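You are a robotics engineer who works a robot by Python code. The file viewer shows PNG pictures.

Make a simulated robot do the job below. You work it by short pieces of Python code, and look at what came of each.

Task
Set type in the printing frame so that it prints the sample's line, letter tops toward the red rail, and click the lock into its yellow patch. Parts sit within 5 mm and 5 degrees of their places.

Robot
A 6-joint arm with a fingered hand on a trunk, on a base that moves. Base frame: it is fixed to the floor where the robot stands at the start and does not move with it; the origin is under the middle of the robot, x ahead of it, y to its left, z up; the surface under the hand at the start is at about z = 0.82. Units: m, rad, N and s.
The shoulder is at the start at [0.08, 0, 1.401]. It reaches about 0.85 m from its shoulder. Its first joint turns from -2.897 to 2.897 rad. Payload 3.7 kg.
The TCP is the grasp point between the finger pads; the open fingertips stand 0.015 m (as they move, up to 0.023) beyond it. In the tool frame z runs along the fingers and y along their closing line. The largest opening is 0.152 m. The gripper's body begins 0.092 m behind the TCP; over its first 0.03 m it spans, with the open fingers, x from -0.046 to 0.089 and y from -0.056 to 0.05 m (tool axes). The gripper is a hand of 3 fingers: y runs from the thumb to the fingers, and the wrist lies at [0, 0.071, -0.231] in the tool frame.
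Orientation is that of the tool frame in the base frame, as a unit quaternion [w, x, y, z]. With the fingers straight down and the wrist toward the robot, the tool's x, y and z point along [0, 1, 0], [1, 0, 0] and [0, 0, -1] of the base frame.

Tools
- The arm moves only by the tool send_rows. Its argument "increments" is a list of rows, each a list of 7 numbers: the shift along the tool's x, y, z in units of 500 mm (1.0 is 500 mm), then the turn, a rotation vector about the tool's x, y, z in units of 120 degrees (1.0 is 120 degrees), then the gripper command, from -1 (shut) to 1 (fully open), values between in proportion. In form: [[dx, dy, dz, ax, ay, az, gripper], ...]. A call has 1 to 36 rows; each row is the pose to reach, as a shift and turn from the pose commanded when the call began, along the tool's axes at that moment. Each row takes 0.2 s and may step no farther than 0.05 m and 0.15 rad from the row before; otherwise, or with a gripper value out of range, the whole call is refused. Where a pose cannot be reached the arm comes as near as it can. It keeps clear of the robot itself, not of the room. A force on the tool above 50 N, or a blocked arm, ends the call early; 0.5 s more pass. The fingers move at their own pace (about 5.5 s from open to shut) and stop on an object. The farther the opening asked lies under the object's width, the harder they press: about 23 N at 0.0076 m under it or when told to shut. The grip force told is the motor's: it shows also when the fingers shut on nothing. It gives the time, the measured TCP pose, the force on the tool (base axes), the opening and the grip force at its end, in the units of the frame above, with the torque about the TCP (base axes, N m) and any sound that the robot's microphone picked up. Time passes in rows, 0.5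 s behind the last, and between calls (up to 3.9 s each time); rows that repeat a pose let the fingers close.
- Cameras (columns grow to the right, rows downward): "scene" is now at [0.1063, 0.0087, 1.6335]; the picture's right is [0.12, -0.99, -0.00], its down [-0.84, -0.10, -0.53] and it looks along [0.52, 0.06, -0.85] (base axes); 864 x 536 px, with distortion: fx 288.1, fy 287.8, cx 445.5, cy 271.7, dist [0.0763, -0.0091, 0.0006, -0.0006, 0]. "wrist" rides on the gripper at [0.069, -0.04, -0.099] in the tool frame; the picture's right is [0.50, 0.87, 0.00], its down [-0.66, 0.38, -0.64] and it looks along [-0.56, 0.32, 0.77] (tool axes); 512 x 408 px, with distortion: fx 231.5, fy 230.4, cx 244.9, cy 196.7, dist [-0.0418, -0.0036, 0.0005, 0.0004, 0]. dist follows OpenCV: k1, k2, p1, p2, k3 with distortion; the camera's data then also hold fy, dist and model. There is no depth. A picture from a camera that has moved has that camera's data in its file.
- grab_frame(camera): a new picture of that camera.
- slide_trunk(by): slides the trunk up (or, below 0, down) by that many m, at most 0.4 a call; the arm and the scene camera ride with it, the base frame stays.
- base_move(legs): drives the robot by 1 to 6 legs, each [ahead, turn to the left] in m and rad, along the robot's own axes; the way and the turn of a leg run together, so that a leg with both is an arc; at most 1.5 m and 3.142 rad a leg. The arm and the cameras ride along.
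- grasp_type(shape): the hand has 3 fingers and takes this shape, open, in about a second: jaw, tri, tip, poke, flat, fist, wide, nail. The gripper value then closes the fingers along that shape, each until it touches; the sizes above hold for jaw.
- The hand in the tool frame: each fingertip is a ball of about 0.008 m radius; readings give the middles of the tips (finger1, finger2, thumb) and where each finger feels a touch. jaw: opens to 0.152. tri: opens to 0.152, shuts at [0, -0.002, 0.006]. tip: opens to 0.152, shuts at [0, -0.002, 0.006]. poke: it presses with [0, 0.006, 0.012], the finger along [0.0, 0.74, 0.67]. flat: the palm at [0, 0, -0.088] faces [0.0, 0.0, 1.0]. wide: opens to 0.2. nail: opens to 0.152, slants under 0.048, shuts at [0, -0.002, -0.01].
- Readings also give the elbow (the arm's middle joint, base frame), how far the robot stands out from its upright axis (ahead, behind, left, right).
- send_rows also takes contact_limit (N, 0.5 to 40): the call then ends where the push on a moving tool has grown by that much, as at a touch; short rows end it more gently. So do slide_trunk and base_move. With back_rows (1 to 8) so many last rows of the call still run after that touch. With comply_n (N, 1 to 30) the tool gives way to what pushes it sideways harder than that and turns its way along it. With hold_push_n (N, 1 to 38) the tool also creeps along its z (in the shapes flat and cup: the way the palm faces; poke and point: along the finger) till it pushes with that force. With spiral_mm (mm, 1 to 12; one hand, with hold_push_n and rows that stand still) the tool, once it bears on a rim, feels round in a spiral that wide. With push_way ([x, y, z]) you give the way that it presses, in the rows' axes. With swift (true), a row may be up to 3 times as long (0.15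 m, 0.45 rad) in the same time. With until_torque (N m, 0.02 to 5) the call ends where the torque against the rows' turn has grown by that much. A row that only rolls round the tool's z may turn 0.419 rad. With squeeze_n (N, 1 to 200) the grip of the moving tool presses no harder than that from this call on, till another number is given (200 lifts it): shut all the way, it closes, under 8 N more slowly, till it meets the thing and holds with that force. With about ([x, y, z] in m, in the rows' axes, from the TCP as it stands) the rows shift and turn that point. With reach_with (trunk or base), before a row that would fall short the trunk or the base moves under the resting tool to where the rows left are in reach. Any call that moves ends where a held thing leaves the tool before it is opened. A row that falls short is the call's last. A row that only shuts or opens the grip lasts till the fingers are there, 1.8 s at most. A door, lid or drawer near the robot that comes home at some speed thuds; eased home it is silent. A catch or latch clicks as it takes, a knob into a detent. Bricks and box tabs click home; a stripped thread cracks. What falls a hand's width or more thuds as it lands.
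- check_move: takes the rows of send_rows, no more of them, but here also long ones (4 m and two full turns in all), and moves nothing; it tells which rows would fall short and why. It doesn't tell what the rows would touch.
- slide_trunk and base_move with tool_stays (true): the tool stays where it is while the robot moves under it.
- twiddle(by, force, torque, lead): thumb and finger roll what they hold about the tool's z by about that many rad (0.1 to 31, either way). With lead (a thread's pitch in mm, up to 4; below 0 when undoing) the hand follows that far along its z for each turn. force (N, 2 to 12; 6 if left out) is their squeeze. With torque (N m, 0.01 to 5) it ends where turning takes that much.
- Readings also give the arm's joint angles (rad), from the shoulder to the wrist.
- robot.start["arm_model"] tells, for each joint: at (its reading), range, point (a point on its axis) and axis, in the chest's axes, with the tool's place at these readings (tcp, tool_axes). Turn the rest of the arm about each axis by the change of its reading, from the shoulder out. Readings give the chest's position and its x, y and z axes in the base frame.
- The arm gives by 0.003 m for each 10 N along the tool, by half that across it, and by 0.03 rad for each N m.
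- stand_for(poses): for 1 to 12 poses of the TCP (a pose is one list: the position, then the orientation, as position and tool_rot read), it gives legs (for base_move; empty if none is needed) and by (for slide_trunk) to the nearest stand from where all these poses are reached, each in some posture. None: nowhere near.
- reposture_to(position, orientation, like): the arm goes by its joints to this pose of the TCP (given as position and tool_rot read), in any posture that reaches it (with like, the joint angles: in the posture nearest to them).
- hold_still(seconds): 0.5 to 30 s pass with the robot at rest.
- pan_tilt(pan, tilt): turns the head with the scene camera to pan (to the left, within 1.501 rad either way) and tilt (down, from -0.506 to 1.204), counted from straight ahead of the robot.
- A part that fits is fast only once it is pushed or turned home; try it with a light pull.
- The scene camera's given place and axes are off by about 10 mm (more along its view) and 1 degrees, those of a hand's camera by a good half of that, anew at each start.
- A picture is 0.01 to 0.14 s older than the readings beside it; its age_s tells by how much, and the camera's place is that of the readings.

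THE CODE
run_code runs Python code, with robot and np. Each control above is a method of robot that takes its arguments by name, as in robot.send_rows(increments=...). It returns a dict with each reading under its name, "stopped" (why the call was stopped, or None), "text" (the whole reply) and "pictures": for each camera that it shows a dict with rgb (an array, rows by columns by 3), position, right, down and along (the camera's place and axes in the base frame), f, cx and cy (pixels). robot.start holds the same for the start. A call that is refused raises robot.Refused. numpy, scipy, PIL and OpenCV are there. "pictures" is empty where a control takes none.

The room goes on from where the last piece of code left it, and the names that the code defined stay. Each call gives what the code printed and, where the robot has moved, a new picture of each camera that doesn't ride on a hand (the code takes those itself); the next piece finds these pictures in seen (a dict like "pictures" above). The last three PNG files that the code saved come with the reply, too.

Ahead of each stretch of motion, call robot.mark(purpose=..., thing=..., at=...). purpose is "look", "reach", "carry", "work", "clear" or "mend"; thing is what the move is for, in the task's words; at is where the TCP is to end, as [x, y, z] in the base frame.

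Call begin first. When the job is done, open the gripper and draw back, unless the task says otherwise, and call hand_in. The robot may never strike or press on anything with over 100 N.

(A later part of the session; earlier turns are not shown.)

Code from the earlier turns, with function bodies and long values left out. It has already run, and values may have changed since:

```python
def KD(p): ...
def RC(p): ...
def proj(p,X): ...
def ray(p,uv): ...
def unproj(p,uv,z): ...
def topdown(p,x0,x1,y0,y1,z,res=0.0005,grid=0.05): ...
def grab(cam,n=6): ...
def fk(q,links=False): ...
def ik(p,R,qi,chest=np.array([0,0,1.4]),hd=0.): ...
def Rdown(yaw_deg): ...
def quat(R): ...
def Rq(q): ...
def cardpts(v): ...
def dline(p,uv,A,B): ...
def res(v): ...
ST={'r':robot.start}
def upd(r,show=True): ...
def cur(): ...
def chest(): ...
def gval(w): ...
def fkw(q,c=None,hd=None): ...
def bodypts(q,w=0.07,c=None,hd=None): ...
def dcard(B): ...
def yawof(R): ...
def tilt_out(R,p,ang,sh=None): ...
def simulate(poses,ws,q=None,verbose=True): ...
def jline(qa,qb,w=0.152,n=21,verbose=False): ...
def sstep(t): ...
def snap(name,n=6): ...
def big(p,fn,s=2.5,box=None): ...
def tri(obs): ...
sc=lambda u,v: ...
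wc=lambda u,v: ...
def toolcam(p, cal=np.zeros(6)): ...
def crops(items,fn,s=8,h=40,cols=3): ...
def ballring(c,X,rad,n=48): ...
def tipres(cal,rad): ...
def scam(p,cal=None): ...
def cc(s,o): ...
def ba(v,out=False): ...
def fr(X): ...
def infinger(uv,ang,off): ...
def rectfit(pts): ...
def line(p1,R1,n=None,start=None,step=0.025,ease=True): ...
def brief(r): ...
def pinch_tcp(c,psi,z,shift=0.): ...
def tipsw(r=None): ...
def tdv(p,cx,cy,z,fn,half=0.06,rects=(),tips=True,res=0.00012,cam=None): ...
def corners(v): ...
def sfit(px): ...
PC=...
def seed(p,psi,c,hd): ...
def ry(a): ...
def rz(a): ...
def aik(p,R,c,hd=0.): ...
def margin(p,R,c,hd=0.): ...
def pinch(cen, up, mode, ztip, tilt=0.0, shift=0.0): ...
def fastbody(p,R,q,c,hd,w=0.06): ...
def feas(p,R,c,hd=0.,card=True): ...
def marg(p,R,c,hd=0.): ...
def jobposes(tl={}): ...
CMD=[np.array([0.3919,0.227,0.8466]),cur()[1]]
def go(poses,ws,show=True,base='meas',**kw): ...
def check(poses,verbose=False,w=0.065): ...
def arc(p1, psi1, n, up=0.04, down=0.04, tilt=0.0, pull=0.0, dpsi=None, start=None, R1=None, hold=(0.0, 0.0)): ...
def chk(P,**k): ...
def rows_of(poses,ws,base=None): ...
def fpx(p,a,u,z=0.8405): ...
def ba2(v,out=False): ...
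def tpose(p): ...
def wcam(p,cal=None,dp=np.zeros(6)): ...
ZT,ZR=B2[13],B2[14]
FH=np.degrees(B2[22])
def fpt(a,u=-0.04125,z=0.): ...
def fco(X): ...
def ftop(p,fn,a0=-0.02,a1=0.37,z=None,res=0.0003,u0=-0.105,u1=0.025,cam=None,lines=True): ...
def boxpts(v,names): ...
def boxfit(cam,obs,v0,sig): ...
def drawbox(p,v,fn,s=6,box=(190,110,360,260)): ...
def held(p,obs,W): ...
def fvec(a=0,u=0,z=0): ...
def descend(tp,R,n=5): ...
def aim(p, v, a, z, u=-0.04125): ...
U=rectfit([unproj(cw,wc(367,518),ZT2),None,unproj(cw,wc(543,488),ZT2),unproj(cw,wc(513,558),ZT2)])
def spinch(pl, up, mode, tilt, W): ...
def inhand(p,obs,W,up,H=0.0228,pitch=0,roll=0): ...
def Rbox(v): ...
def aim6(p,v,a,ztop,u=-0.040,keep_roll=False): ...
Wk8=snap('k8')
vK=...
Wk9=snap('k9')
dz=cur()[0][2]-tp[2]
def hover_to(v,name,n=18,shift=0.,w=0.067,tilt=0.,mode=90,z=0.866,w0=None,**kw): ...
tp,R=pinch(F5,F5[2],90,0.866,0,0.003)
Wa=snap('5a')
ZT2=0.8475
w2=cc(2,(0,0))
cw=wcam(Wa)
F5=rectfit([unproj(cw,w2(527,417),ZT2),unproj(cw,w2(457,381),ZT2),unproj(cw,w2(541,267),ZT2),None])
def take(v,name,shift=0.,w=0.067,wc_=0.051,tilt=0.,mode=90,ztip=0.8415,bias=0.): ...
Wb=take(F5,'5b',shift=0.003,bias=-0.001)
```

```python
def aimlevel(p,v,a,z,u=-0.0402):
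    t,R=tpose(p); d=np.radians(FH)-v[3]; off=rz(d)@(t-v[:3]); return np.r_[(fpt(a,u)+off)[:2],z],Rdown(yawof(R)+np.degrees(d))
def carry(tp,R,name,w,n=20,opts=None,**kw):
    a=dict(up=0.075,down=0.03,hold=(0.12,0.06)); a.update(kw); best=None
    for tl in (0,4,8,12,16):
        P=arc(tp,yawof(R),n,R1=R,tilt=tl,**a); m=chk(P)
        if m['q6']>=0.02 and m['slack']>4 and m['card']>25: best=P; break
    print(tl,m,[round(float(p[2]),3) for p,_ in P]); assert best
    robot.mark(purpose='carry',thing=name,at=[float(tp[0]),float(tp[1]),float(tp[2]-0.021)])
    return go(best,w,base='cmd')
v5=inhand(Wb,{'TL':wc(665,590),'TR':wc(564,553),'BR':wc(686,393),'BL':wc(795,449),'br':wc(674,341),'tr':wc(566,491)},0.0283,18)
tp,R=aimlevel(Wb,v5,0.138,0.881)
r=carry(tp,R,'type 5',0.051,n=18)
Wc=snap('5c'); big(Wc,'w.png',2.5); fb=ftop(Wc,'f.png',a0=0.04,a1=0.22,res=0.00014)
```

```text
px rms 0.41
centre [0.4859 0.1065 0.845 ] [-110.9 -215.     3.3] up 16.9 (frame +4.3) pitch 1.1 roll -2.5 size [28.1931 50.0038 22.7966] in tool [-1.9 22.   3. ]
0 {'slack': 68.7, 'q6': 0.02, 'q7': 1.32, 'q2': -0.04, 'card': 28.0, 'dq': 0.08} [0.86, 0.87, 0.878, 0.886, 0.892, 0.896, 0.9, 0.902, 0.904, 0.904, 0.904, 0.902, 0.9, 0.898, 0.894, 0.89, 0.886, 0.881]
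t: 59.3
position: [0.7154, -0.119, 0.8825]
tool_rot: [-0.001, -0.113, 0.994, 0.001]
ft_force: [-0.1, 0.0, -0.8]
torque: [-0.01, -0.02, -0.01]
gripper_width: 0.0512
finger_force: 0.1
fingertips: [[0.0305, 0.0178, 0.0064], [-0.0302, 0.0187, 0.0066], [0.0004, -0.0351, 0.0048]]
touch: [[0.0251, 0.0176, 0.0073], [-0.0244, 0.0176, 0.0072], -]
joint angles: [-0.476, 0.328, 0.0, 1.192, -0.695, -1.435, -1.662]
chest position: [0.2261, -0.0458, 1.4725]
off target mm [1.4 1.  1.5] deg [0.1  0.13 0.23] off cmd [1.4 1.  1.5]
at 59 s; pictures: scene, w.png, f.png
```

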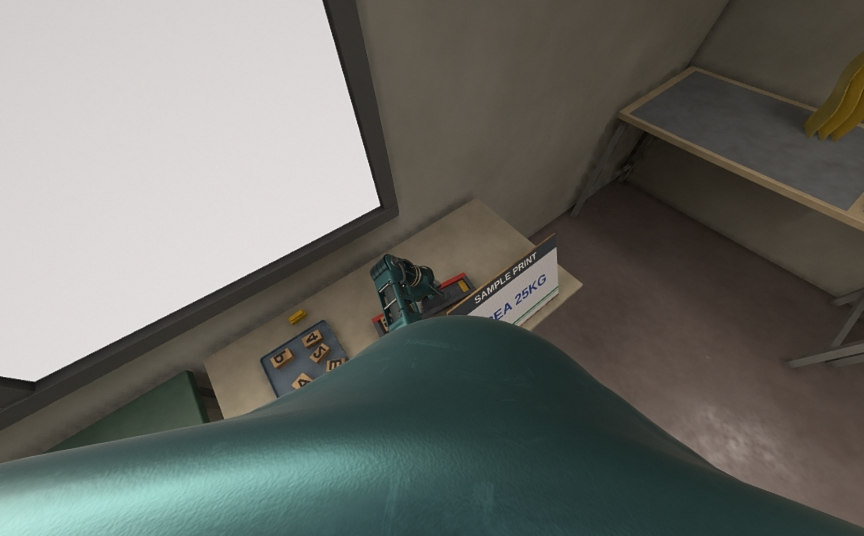

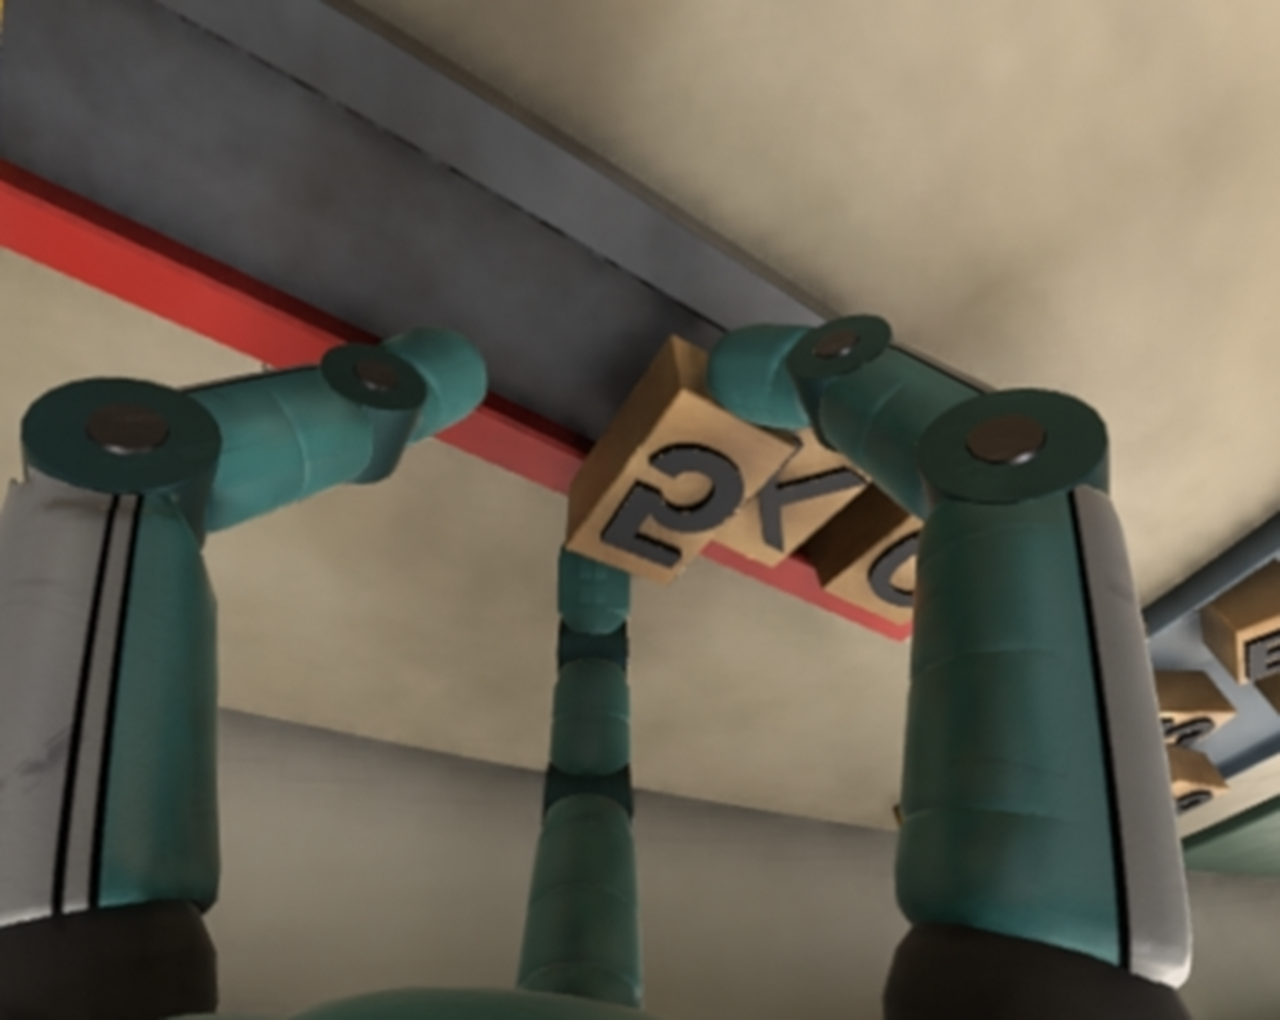

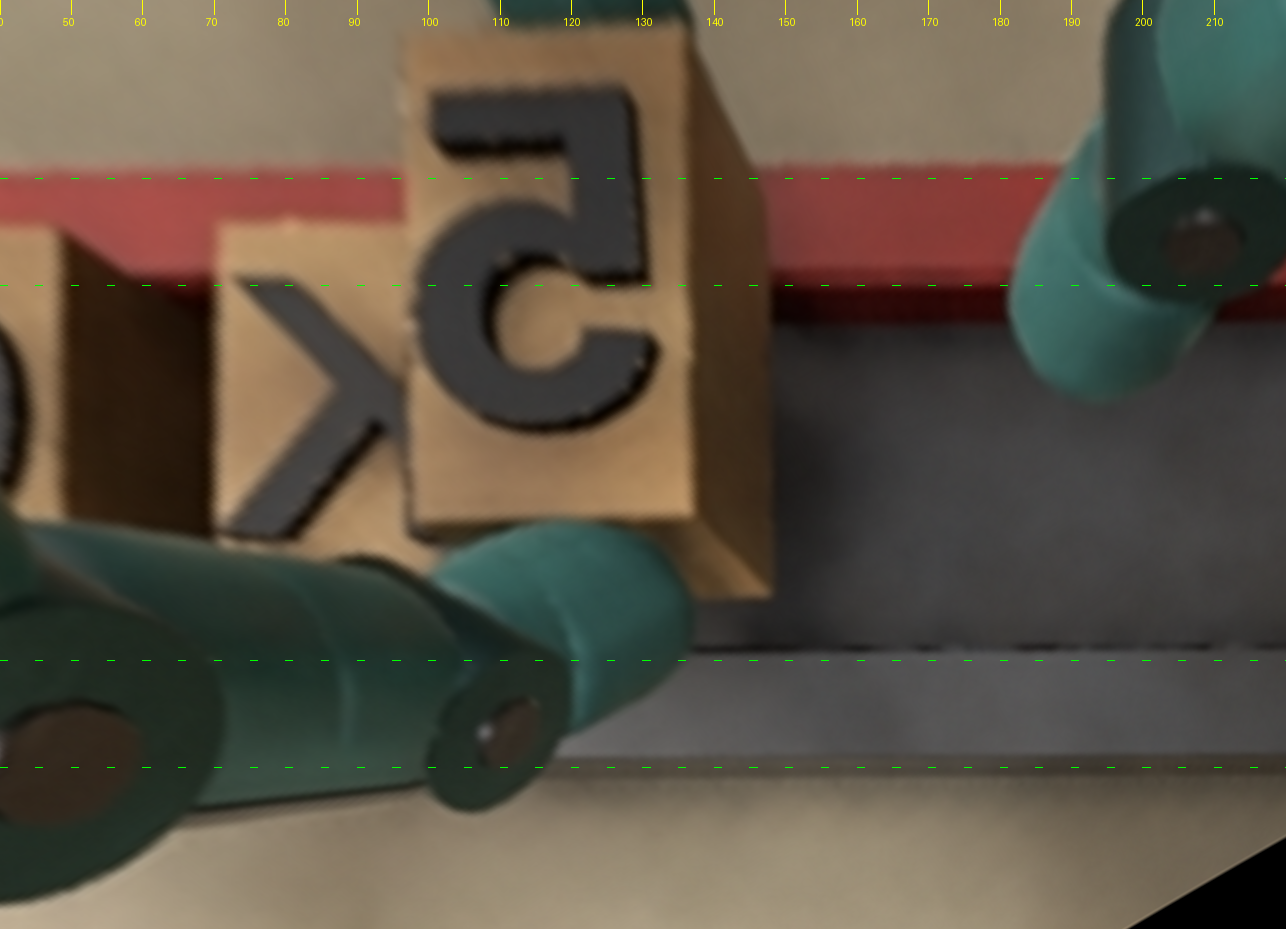

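```python
v5=inhand(Wc,{'TL':wc(668,584),'TR':wc(565,545),'BR':wc(682,387),'BL':wc(796,444),'br':wc(673,335),'tr':wc(568,485)},0.0283,FH)
print(fco(boxpts(v5,['tl','tr','br','bl'])).round(1))
def lower(p,v,a,uoff,w,z=0.8600,n=6,lim=5):
    t,R=tpose(p); mid=v[:3]-Rbox(v)[:,2]*0.015; f=fco(mid); d=np.radians(FH)-v[3]
    p0,R0=cur(); tp=p0+fvec(a*1000-f[0],-41.25+uoff-f[1],0)+(rz(d)-np.eye(3))@(t-mid); tp[2]=z
    print('shift',(fco(tp)-fco(p0)).round(1),'turn',round(np.degrees(d),1))
    return go(descend(tp,rz(d)@R0,n),w,contact_limit=lim)
r=lower(Wc,v5,0.1365,1.8,0.051)
if cur()[0][2]<0.862:
    p,R=CMD
    r=go([(p+fvec(-d,0,0),R) for d in (4,9,14,19,24,28,31,33,35)],0.051,base='cmd',contact_limit=3)
Wd_=snap('5d'); big(Wd_,'w.png',2); fb=ftop(Wd_,'f.png',a0=0.0,a1=0.18,res=0.00014,z=ZR+0.0135)
```

```text
px rms 0.4
centre [ 0.7126 -0.0967  0.8782] [137.  -38.3  36.6] up 13.8 (frame +1.2) pitch -0.1 roll -1.6 size [28.8524 49.9853 22.6553] in tool [-1.3 21.8  4.3]
[[122.7 -13.6  13.5]
 [151.5 -13.   14.3]
 [152.6 -63.   14.4]
 [123.7 -63.6  13.6]]
shift [ -0.9  -1.6 -22.5] turn -1.2
t: 61.0
position: [0.7137, -0.1181, 0.8594]
tool_rot: [0.0, -0.101, 0.995, 0.001]
ft_force: [0.8, -0.4, -0.5]
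torque: [-0.01, -0.01, -0.04]
gripper_width: 0.0523
finger_force: 0.0
fingertips: [[0.03, 0.0174, 0.0063], [-0.0304, 0.0179, 0.0052], [0.0004, -0.0351, 0.0048]]
touch: [[0.0245, 0.0186, 0.0056], [-0.0251, 0.0178, 0.0061], -]
joint angles: [-0.478, 0.344, 0.0, 1.08, -0.705, -1.375, -1.58]
chest position: [0.2264, -0.0459, 1.4725]
off target mm [ 0.1  0.3 -0.6] deg [ 0.01 -0.11 -0.19] off cmd [1.5 1.4 0.9]
t: 63.9
position: [0.7052, -0.084, 0.8604]
tool_rot: [0.0, -0.101, 0.995, 0.001]
ft_force: [1.2, -0.3, -0.1]
torque: [0.01, -0.08, 0.0]
gripper_width: 0.0515
finger_force: 0.0
fingertips: [[0.03, 0.0174, 0.0063], [-0.0303, 0.0176, 0.0052], [0.0004, -0.0351, 0.0048]]
touch: [[0.025, 0.0163, 0.0059], [-0.0247, 0.017, 0.0072], -]
joint angles: [-0.564, 0.332, 0.0, 1.098, -0.703, -1.433, -1.515]
chest position: [0.2266, -0.046, 1.4725]
stopped in row 9: the force on the tool changed by as much as was asked; the commanded pose now lies on the row's line, as far along as the tool got
off target mm [0.6 1.4 1.9] deg [0.11 0.01 0.04] off cmd [0. 0. 0.]
at 64 s; pictures: scene, w.png, f.png
```

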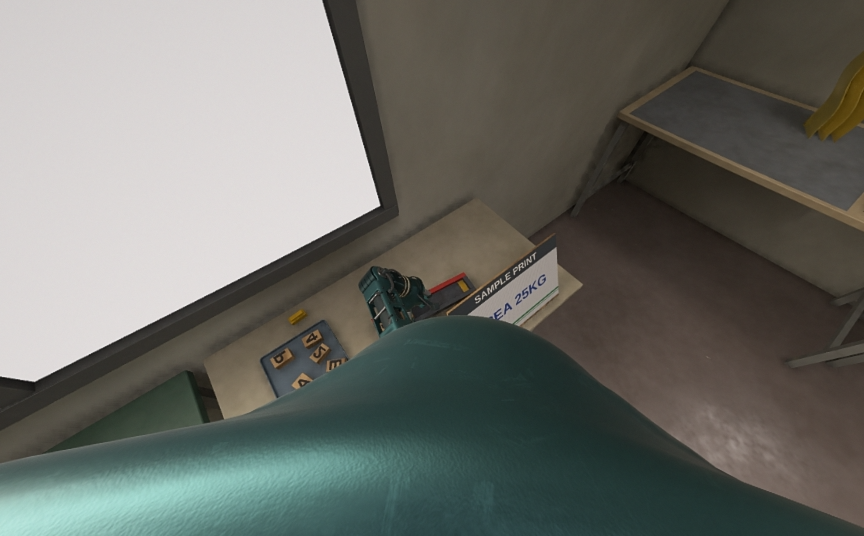

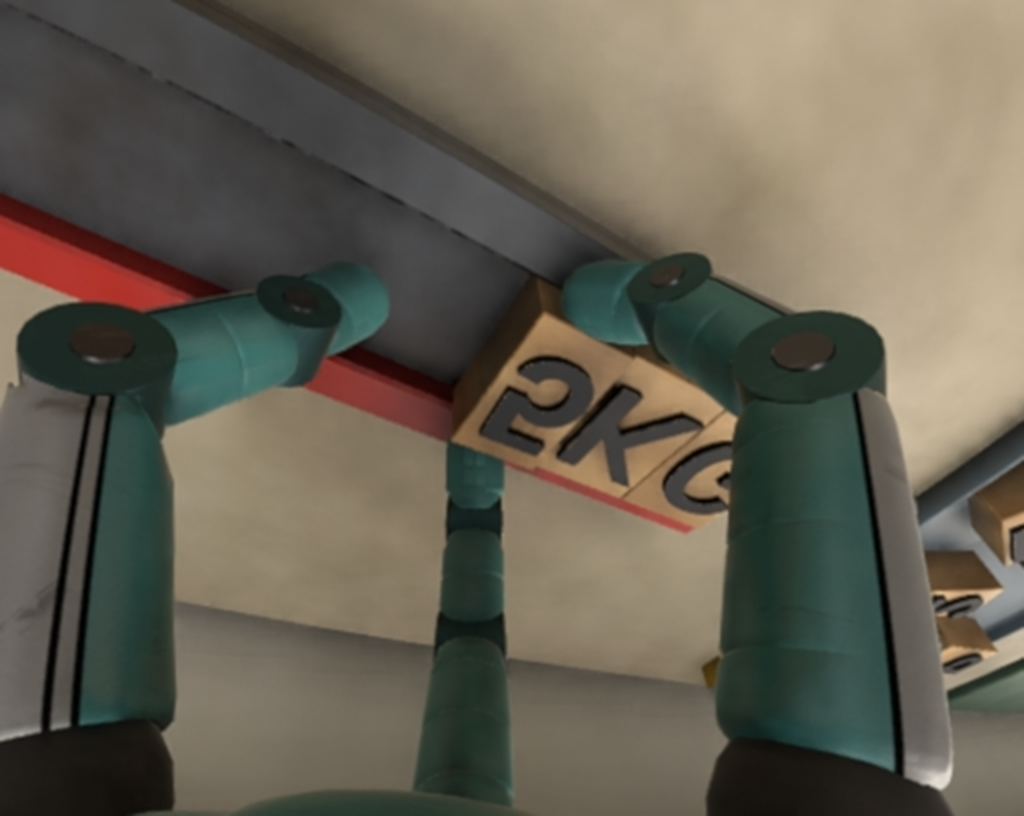

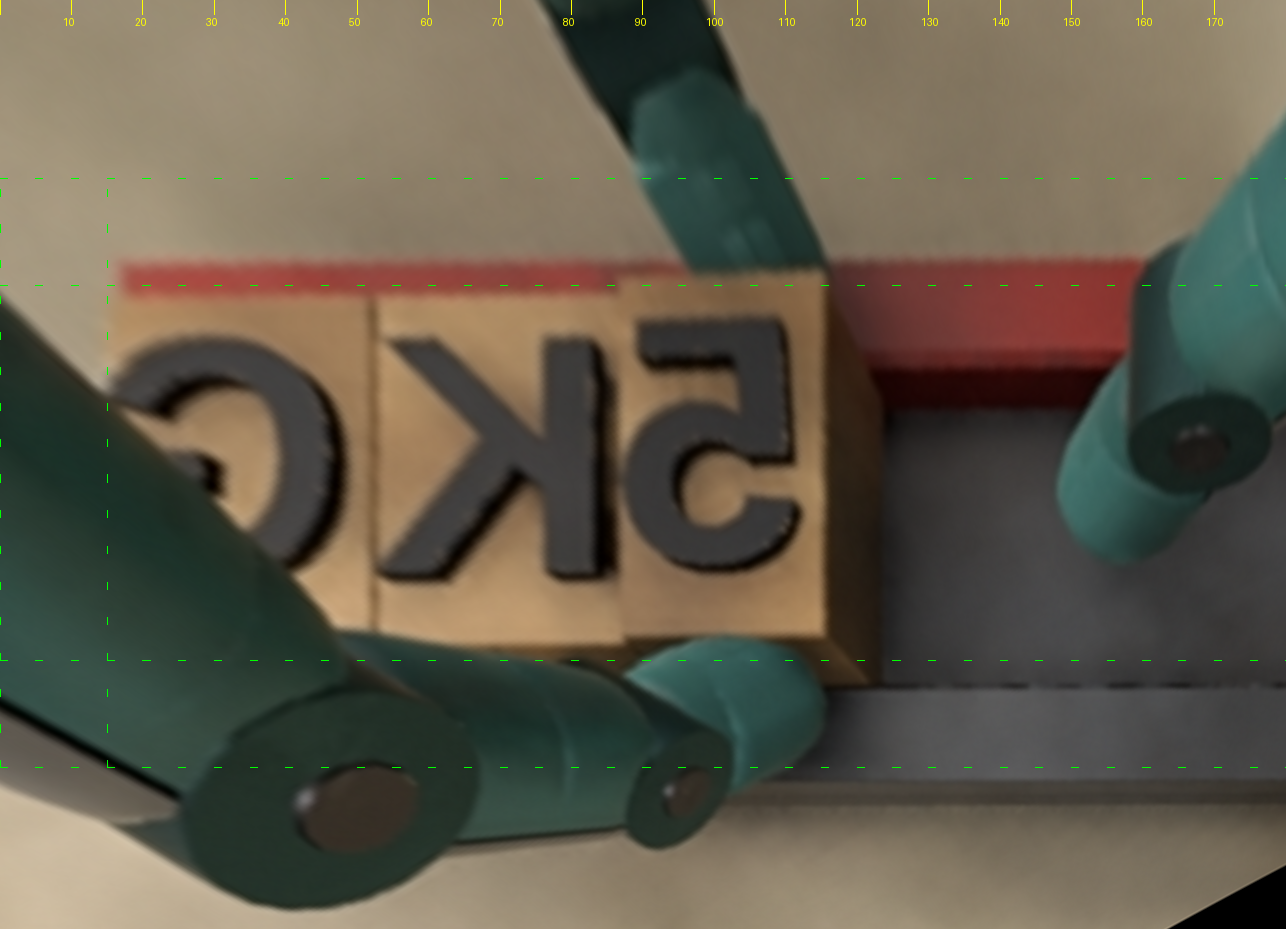

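```python
robot.mark(purpose='clear',thing='type 5',at=[float(x) for x in cur()[0]+[0,0,0.03]])
r=go([tuple(CMD)],0.070,base='cmd',show=False); print(r.get('touch'),r['ft_force'])
We=snap('5e'); fb=ftop(We,'f.png',a0=0.0,a1=0.18,res=0.0002,z=ZR+0.012)
v=PC['2']; tp,R=spinch(np.r_[v[:2],0.868],v[2],60,0,0.028)
robot.mark(purpose='reach',thing='type 2',at=[float(tp[0]),float(tp[1]),0.846])
P=arc(tp,yawof(R),17,up=0.065,down=0.03,hold=(0.12,0.06)); m=chk(P); print(m); assert m['card']>30
r=go(P,[0.070]*4+[0.045]*13,base='cmd')
Wa=snap('2a'); big(Wa,'w.png',2.5); back=tdv(Wa,v[0],v[1],ZT2,'td.png',rects=[v,PC['4'],PC['E']],half=0.07,res=0.00014)
```

```text
None [-0.5, -0.3, 0.3]
{'slack': 64.4, 'q6': 0.49, 'q7': 0.54, 'q2': 0.2, 'card': 63.0, 'dq': 0.08}
t: 70.0
position: [0.6486, 0.2125, 0.8721]
tool_rot: [0.002, 0.787, -0.617, 0.0]
ft_force: [0.5, -0.3, 0.5]
torque: [0.02, 0.0, -0.01]
gripper_width: 0.0435
finger_force: 0.1
fingertips: [[0.0262, 0.0147, 0.0068], [-0.0273, 0.016, 0.0065], [-0.0003, -0.0315, 0.0063]]
joint angles: [-1.18, 0.3, 0.0, 1.196, -0.422, -0.92, -2.45]
chest position: [0.2263, -0.0458, 1.4725]
off target mm [-0.3 -0.5 -2.1] deg [-0.18  0.14  0.26] off cmd [-0.3 -0.5 -2.1]
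at 70 s; pictures: scene, f.png, w.png, td.png
```

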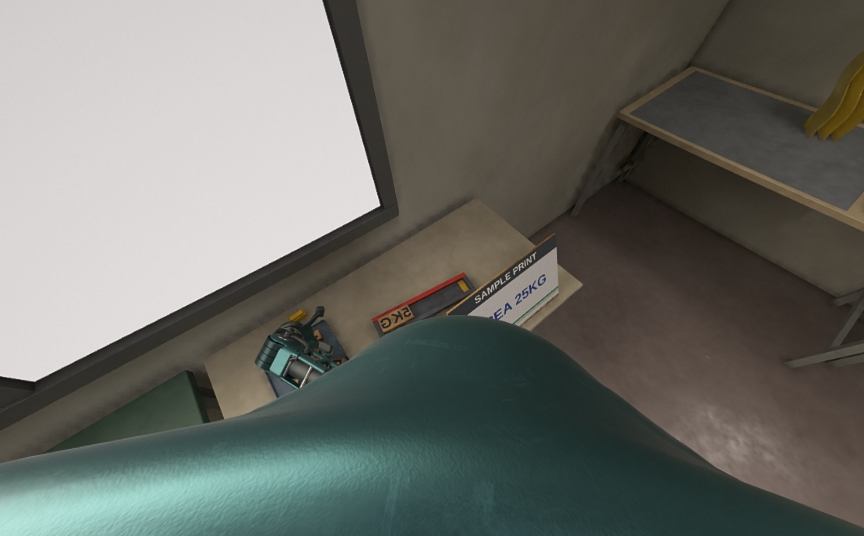

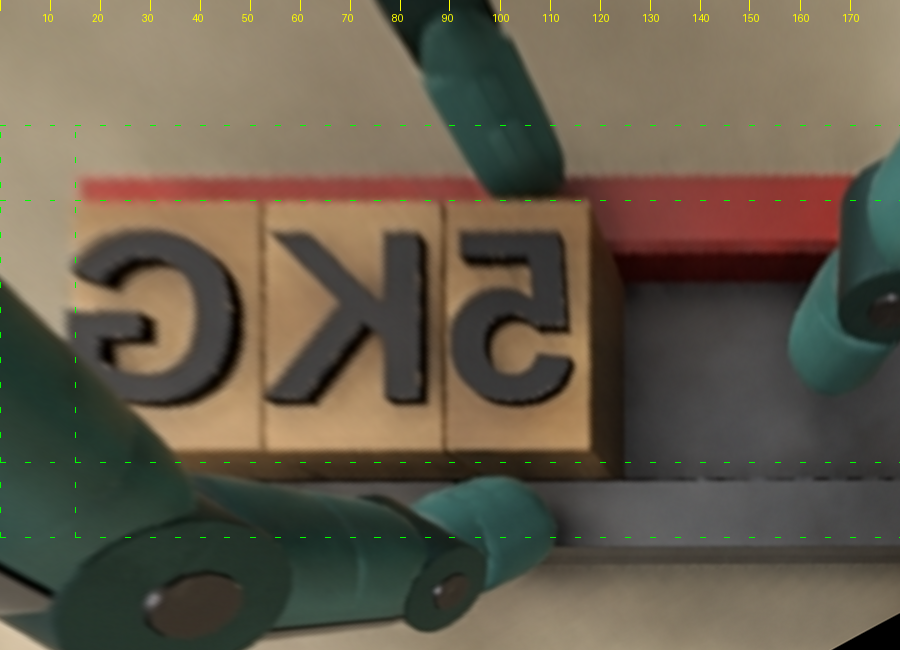

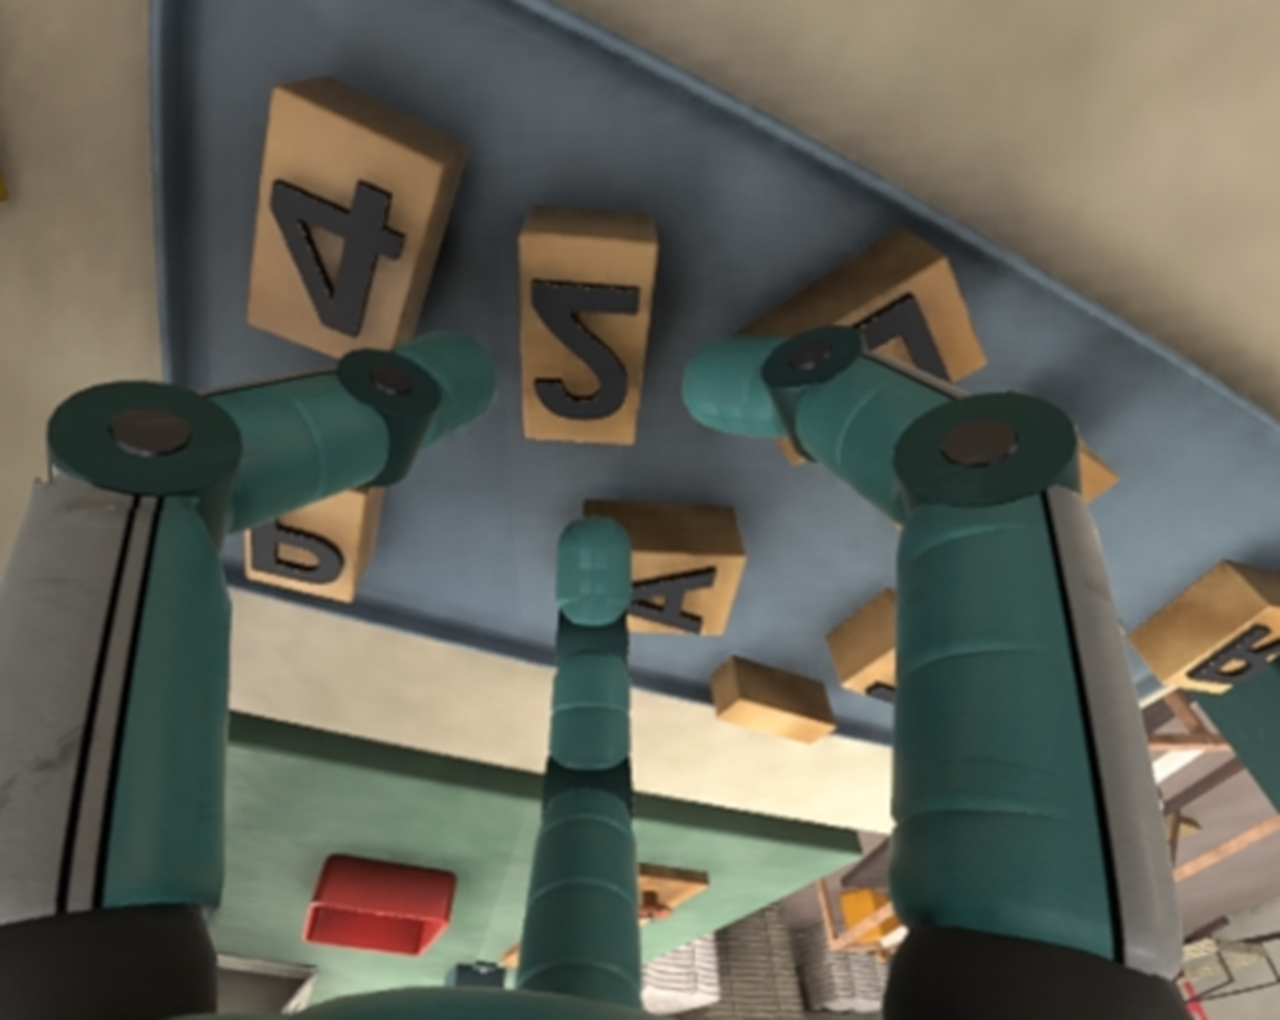

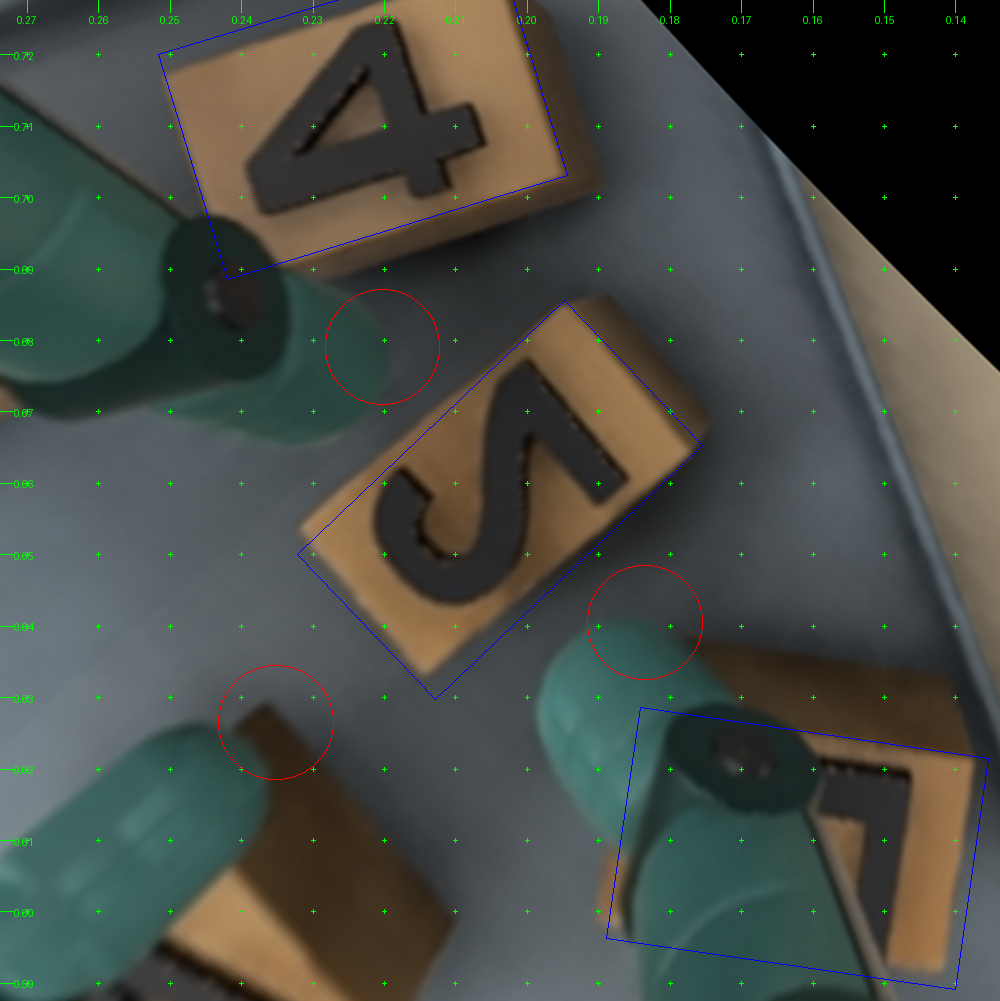

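```python
v2=rectfit([back(424,677),back(300,527),back(565,301),back(693,454)]); print(v2)
tp,R=spinch(np.r_[v2[:2],0.8403],v2[2],60,0,0.028)
r=go(descend(tp,R),0.045,contact_limit=4)
if not r['stopped']: r=go([tuple(CMD)],0.020,squeeze_n=10,base='cmd')
Wb=snap('2b'); big(Wb,'w.png',2.5); back=tdv(Wb,v[0],v[1],ZT2,'td.png',rects=[v2,PC['4'],PC['E'],PC['A']],half=0.07,res=0.00014)
```

```text
[  0.6591   0.2045 129.9834   0.0276   0.0488]
t: 71.4
position: [0.6514, 0.2153, 0.8465]
tool_rot: [0.0, 0.765, -0.644, -0.001]
ft_force: [0.3, -0.7, -0.5]
torque: [0.02, 0.01, 0.03]
gripper_width: 0.0435
finger_force: 0.0
fingertips: [[0.0262, 0.0147, 0.0068], [-0.0264, 0.0149, 0.0068], [-0.0003, -0.0315, 0.0063]]
touch: [-, [-0.043, 0.0269, -0.002], -]
joint angles: [-1.187, 0.347, 0.0, 1.019, -0.517, -0.838, -2.285]
chest position: [0.2262, -0.0458, 1.4725]
off target mm [0.4 1.1 0. ] deg [ 0.07  0.09 -0.17] off cmd [ 0.   0.5 -2.1]
t: 72.4
position: [0.6512, 0.2148, 0.8463]
tool_rot: [0.0, 0.765, -0.644, -0.001]
ft_force: [-0.4, -0.7, 0.3]
mean force: [-0.04, -0.03, 0.03]
torque: [0.04, -0.01, 0.01]
gripper_width: 0.0308
finger_force: 7.8
fingertips: [[0.0198, 0.0109, 0.0051], [-0.0154, 0.011, 0.0048], [-0.0003, -0.0228, 0.0063]]
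touch: [[0.0179, 0.0059, 0.0062], [-0.0104, 0.0068, 0.0053], [0.0034, -0.0178, 0.0063]]
joint angles: [-1.187, 0.347, 0.0, 1.021, -0.518, -0.838, -2.285]
chest position: [0.2262, -0.0458, 1.4725]
off target mm [-0.2  0.  -2.3] deg [-0.11  0.23  0.1 ] off cmd [-0.2  0.  -2.3]
at 72 s; pictures: scene, w.png, td.png
```

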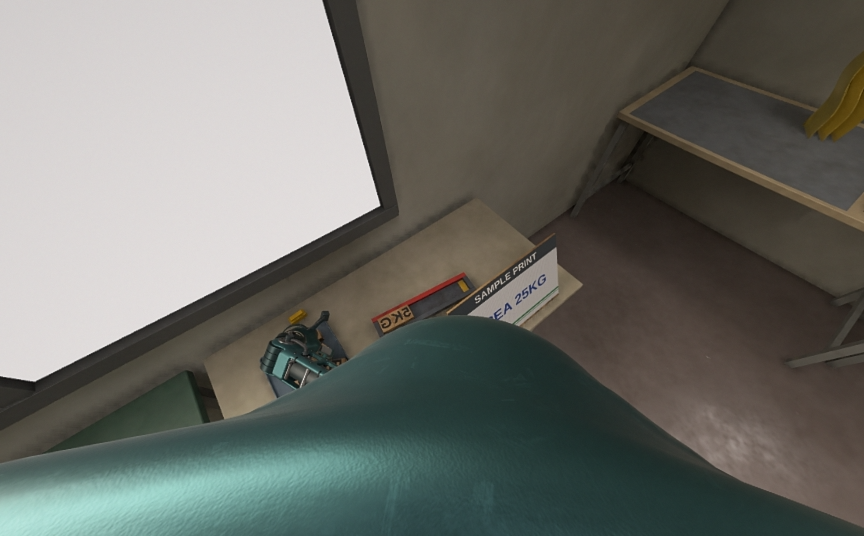

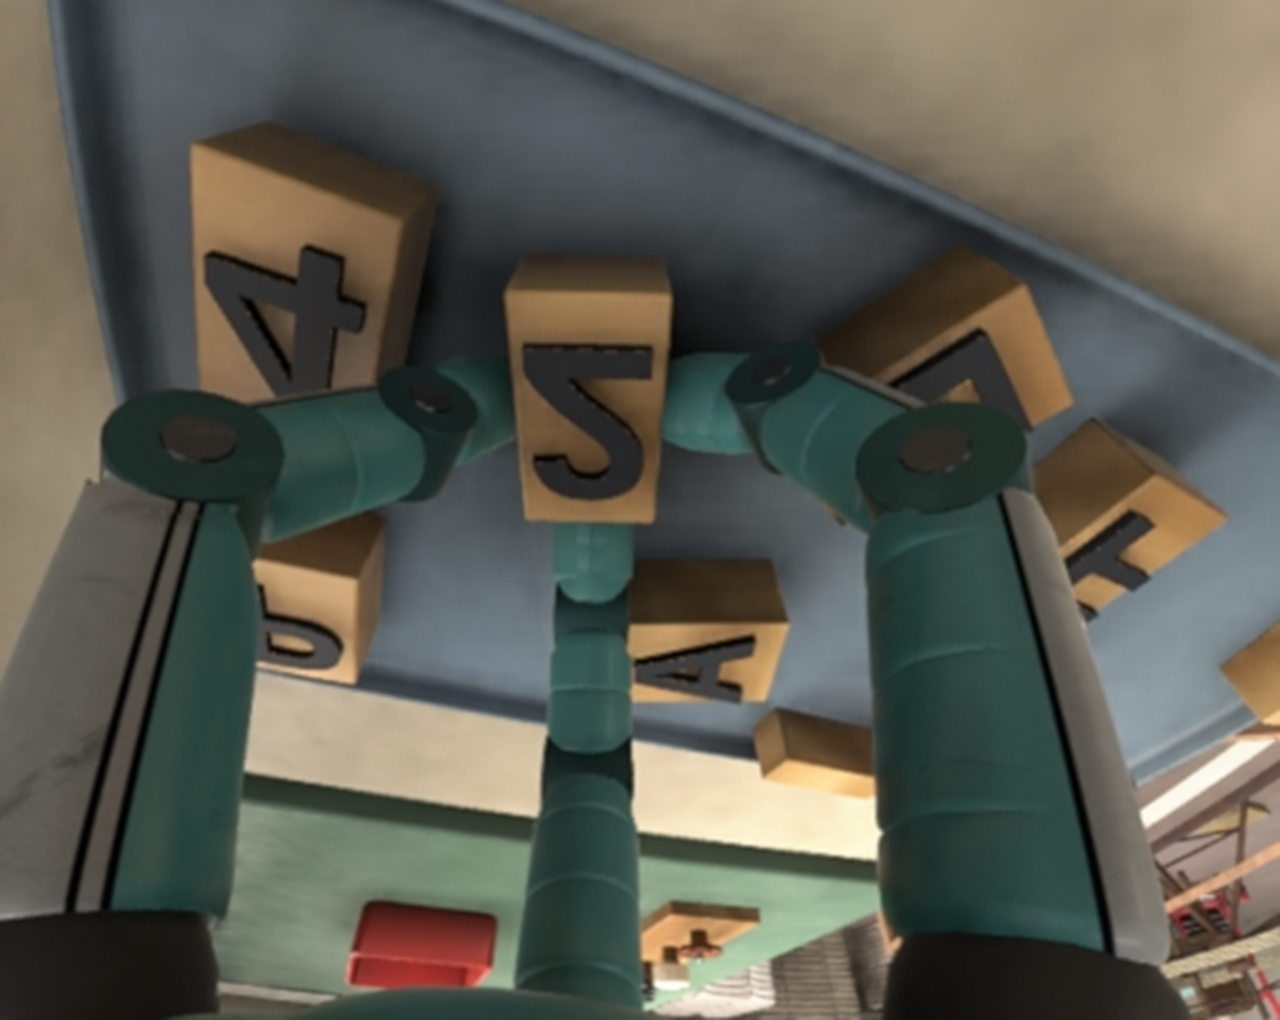

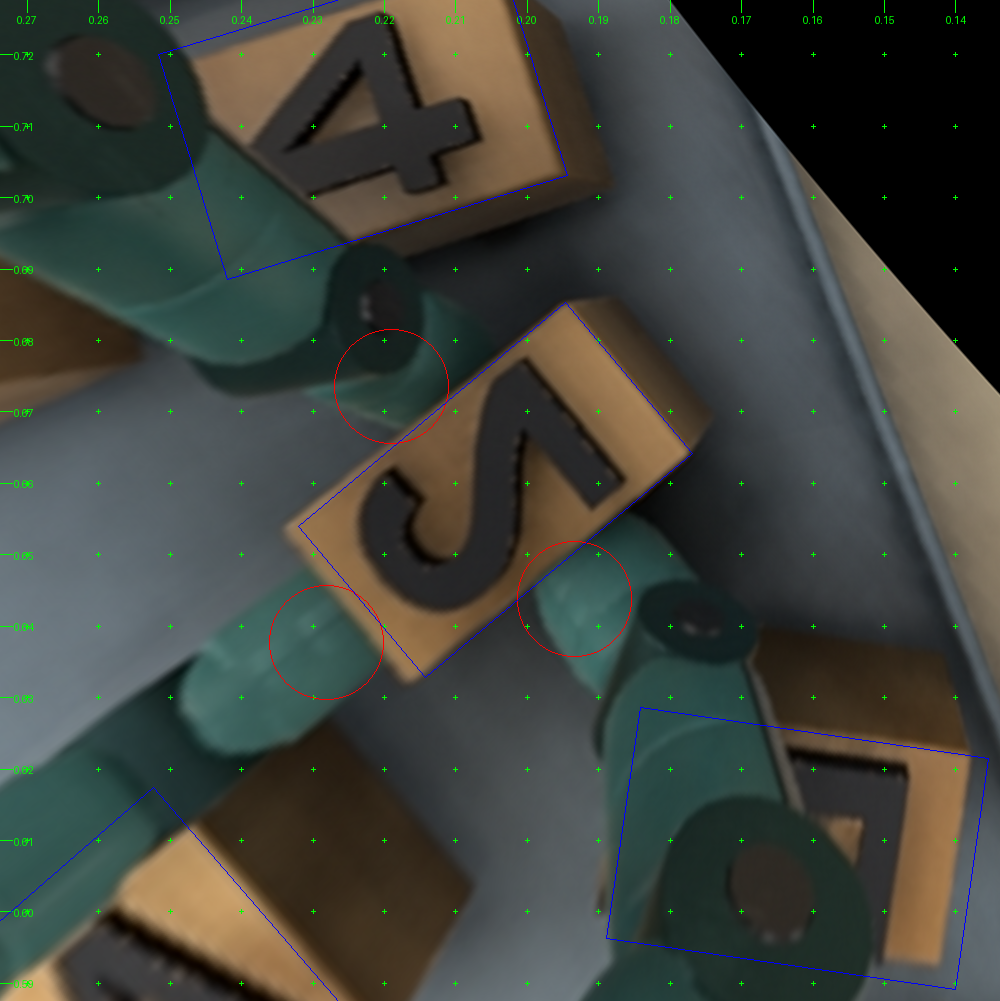

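```python
v2h=inhand(Wb,{'TL':wc(654,523),'TR':wc(525,520),'BR':wc(503,292),'BL':wc(673,293),'br':wc(525,256),'bl':wc(664,257)},0.028,130)
tp,R=aimlevel(Wb,v2h,0.164,0.880); print(aik(tp-[0,0,0.022],R,*chest()))
r=carry(tp,R,'type 2',0.020,n=23,up=0.09,hold=(0.15,0.06))
Wc=snap('2c'); big(Wc,'w.png',2.5); fb=ftop(Wc,'f.png',a0=0.07,a1=0.25,res=0.00014)
```

```text
px rms 0.34
centre [0.6585 0.2061 0.8462] [-170.4  -24.8    4.6] up 129.5 (frame +116.8) pitch 3.1 roll 0.6 size [28.2105 49.9806 23.1189] in tool [ 9.6 -5.6 -0.3]
(array([-0.461 ,  0.5584,  0.    ,  0.7031, -0.6481, -1.5482, -1.108 ]), np.float64(0.016240250179629157))
0 {'slack': 30.3, 'q6': 0.32, 'q7': 0.63, 'q2': 0.25, 'card': 63.0, 'dq': 0.09} [0.86, 0.869, 0.878, 0.885, 0.892, 0.897, 0.901, 0.904, 0.907, 0.908, 0.909, 0.909, 0.909, 0.908, 0.906, 0.904, 0.901, 0.898, 0.895, 0.891, 0.888, 0.884, 0.88]
t: 77.5
position: [0.7276, -0.1203, 0.881]
tool_rot: [0.0, 0.149, 0.989, -0.001]
ft_force: [0.2, 0.1, -1.2]
torque: [0.0, -0.02, -0.01]
gripper_width: 0.032
finger_force: 7.0
fingertips: [[0.0199, 0.0119, 0.0049], [-0.0166, 0.0092, 0.003], [-0.0003, -0.0228, 0.0063]]
touch: [[0.0173, 0.0061, 0.0049], [-0.0111, 0.0061, 0.0053], [0.0023, -0.0179, 0.0059]]
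joint angles: [-0.463, 0.525, 0.0, 0.848, -0.653, -1.641, -1.176]
chest position: [0.2262, -0.0458, 1.4725]
off target mm [0.2 0.6 1. ] deg [-0.11  0.02 -0.1 ] off cmd [0.2 0.6 1. ]
at 77 s; pictures: scene, w.png, f.png
```

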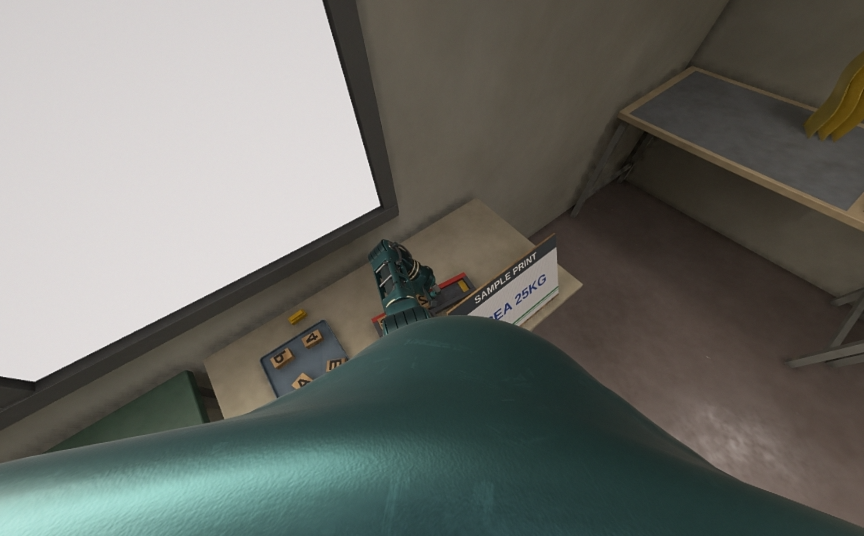

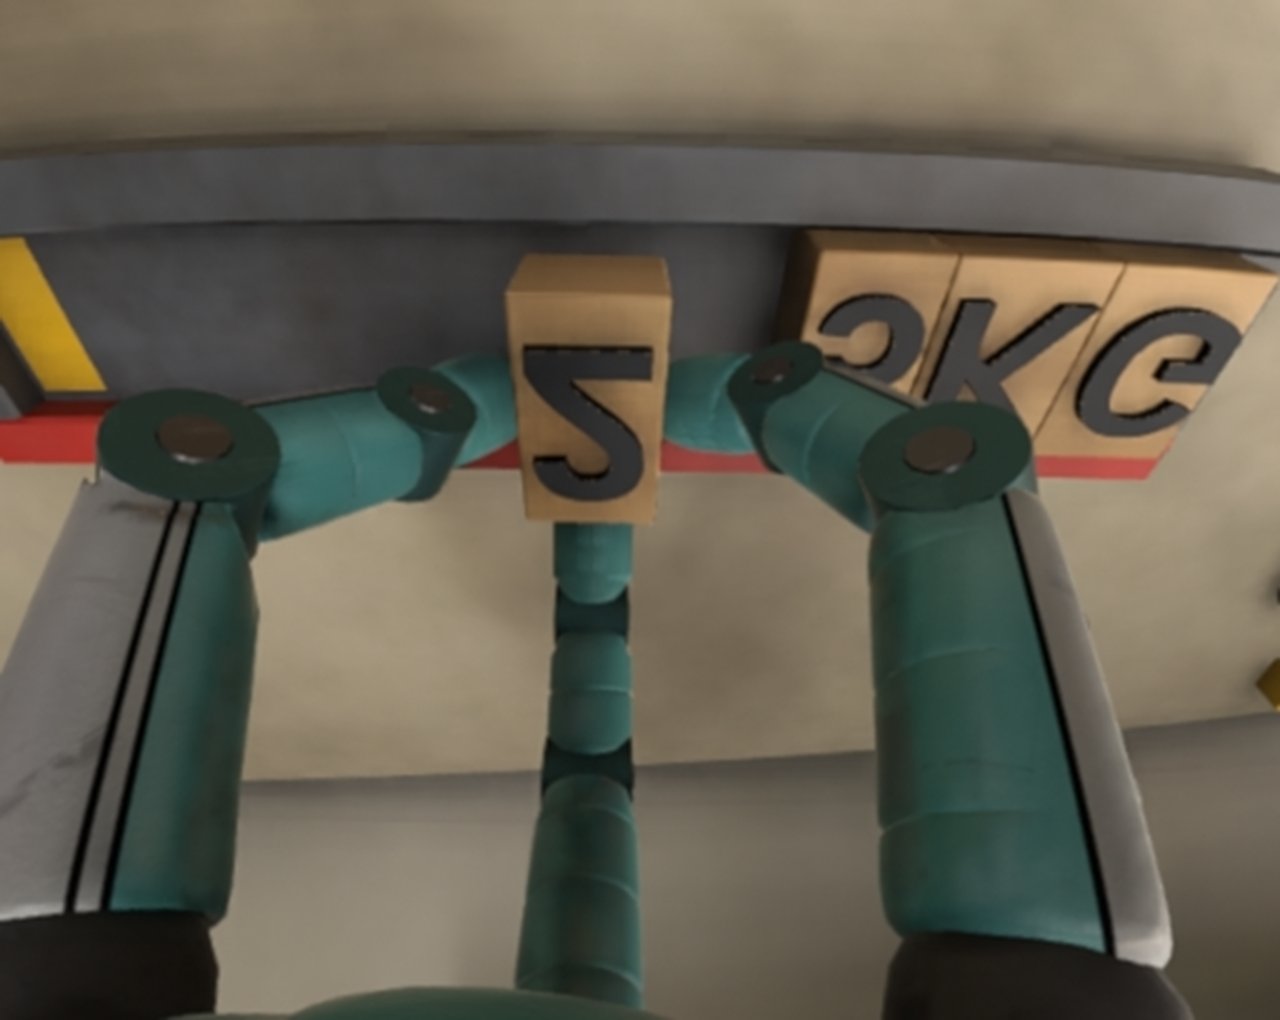

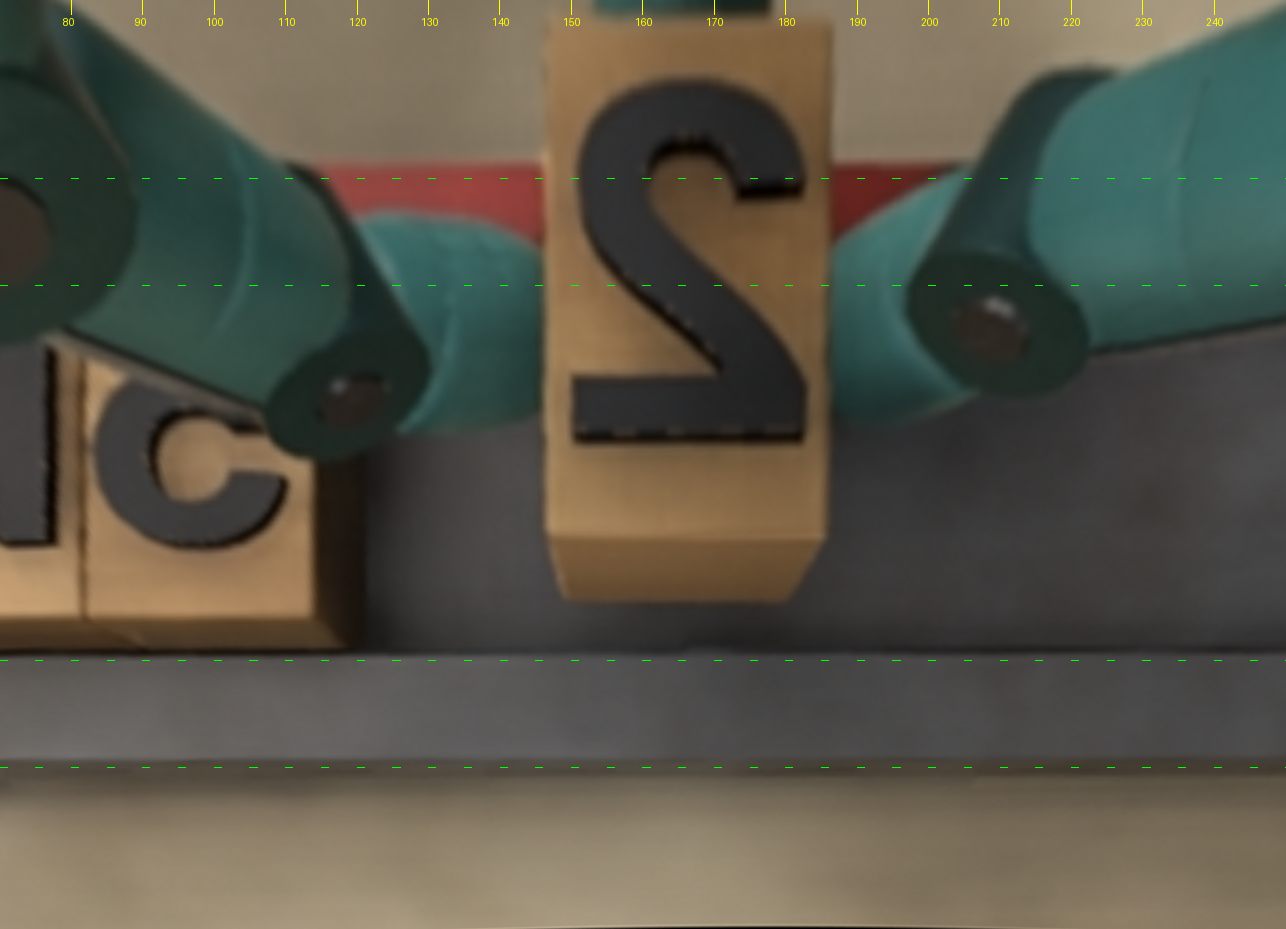

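```python
v2h=inhand(Wc,{'TL':wc(655,523),'TR':wc(526,520),'BR':wc(505,291),'BL':wc(673,294),'br':wc(527,254),'bl':wc(665,257)},0.028,FH)
print(fco(boxpts(v2h,['tl','tr','br','bl'])).round(1))
vv=v2h.copy(); vv[4]*=0.5
tp,R=aim6(Wc,vv,0.164,ZR+0.015,u=-0.04125+0.0015-0.0005); print(tp)
r=go(descend(tp,R,7),0.020,contact_limit=5)
Wd_=snap('2d'); big(Wd_,'w0.png',2)
dz=cur()[0][2]-tp[2]; print('left to go',dz)
if dz<0.003:
    robot.mark(purpose='clear',thing='type 2',at=[float(x) for x in cur()[0]+[0,0,0.03]])
    r=go([tuple(CMD)],0.044,base='cmd')
    We=snap('2e'); big(We,'w.png',2); fb=ftop(We,'f.png',a0=0.07,a1=0.25,res=0.00014,z=ZR+0.012)
```

```text
px rms 0.21
centre [ 0.717  -0.1234  0.8811] [164.  -39.8  39.5] up 12.5 (frame -0.1) pitch 2.7 roll 0.8 size [27.9448 49.9862 23.2159] in tool [ 9.8 -5.6 -0.6]
[[149.8 -13.7  17.7]
 [177.7 -13.7  17.3]
 [177.6 -63.7  14.9]
 [149.6 -63.6  15.3]]
[ 0.7275 -0.1211  0.8558]
t: 79.7
position: [0.7284, -0.1214, 0.8564]
tool_rot: [-0.007, 0.147, 0.989, -0.012]
ft_force: [0.7, 0.1, -0.3]
torque: [-0.01, -0.04, -0.01]
gripper_width: 0.0303
finger_force: 9.1
fingertips: [[0.02, 0.0104, 0.0055], [-0.0146, 0.0088, 0.0051], [-0.0002, -0.0209, 0.0065]]
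touch: [[0.0177, 0.0071, 0.0051], [-0.01, 0.0063, 0.0047], [0.0031, -0.0167, 0.0065]]
joint angles: [-0.471, 0.611, 0.0, 0.585, -0.667, -1.52, -1.068]
chest position: [0.2262, -0.0459, 1.4725]
stopped in row 7: the force on the tool changed by as much as was asked; the commanded pose now lies on the row's line, as far along as the tool got
off target mm [ 0.9 -0.3  0.6] deg [-0.08 -0.12  0.04] off cmd [0. 0. 0.]
left to go 0.000610980034230546
t: 81.2
position: [0.7273, -0.1212, 0.8581]
tool_rot: [-0.007, 0.147, 0.989, -0.012]
ft_force: [-2.2, -0.3, 5.5]
mean force: [-0.38, 0.2, 1.67]
torque: [0.07, -0.13, 0.02]
gripper_width: 0.0459
finger_force: 0.0
fingertips: [[0.0259, 0.0151, 0.0057], [-0.0259, 0.0147, 0.0049], [-0.0006, -0.0297, 0.0052]]
touch: [-, [-0.0228, 0.0176, 0.0146], -]
joint angles: [-0.469, 0.607, 0.0, 0.599, -0.667, -1.525, -1.073]
chest position: [0.223, -0.046, 1.4722]
off target mm [-1.1  0.2  1.7] deg [0. 0. 0.] off cmd [-1.1  0.2  1.7]
at 81 s; pictures: scene, w0.png, w.png, f.png
```

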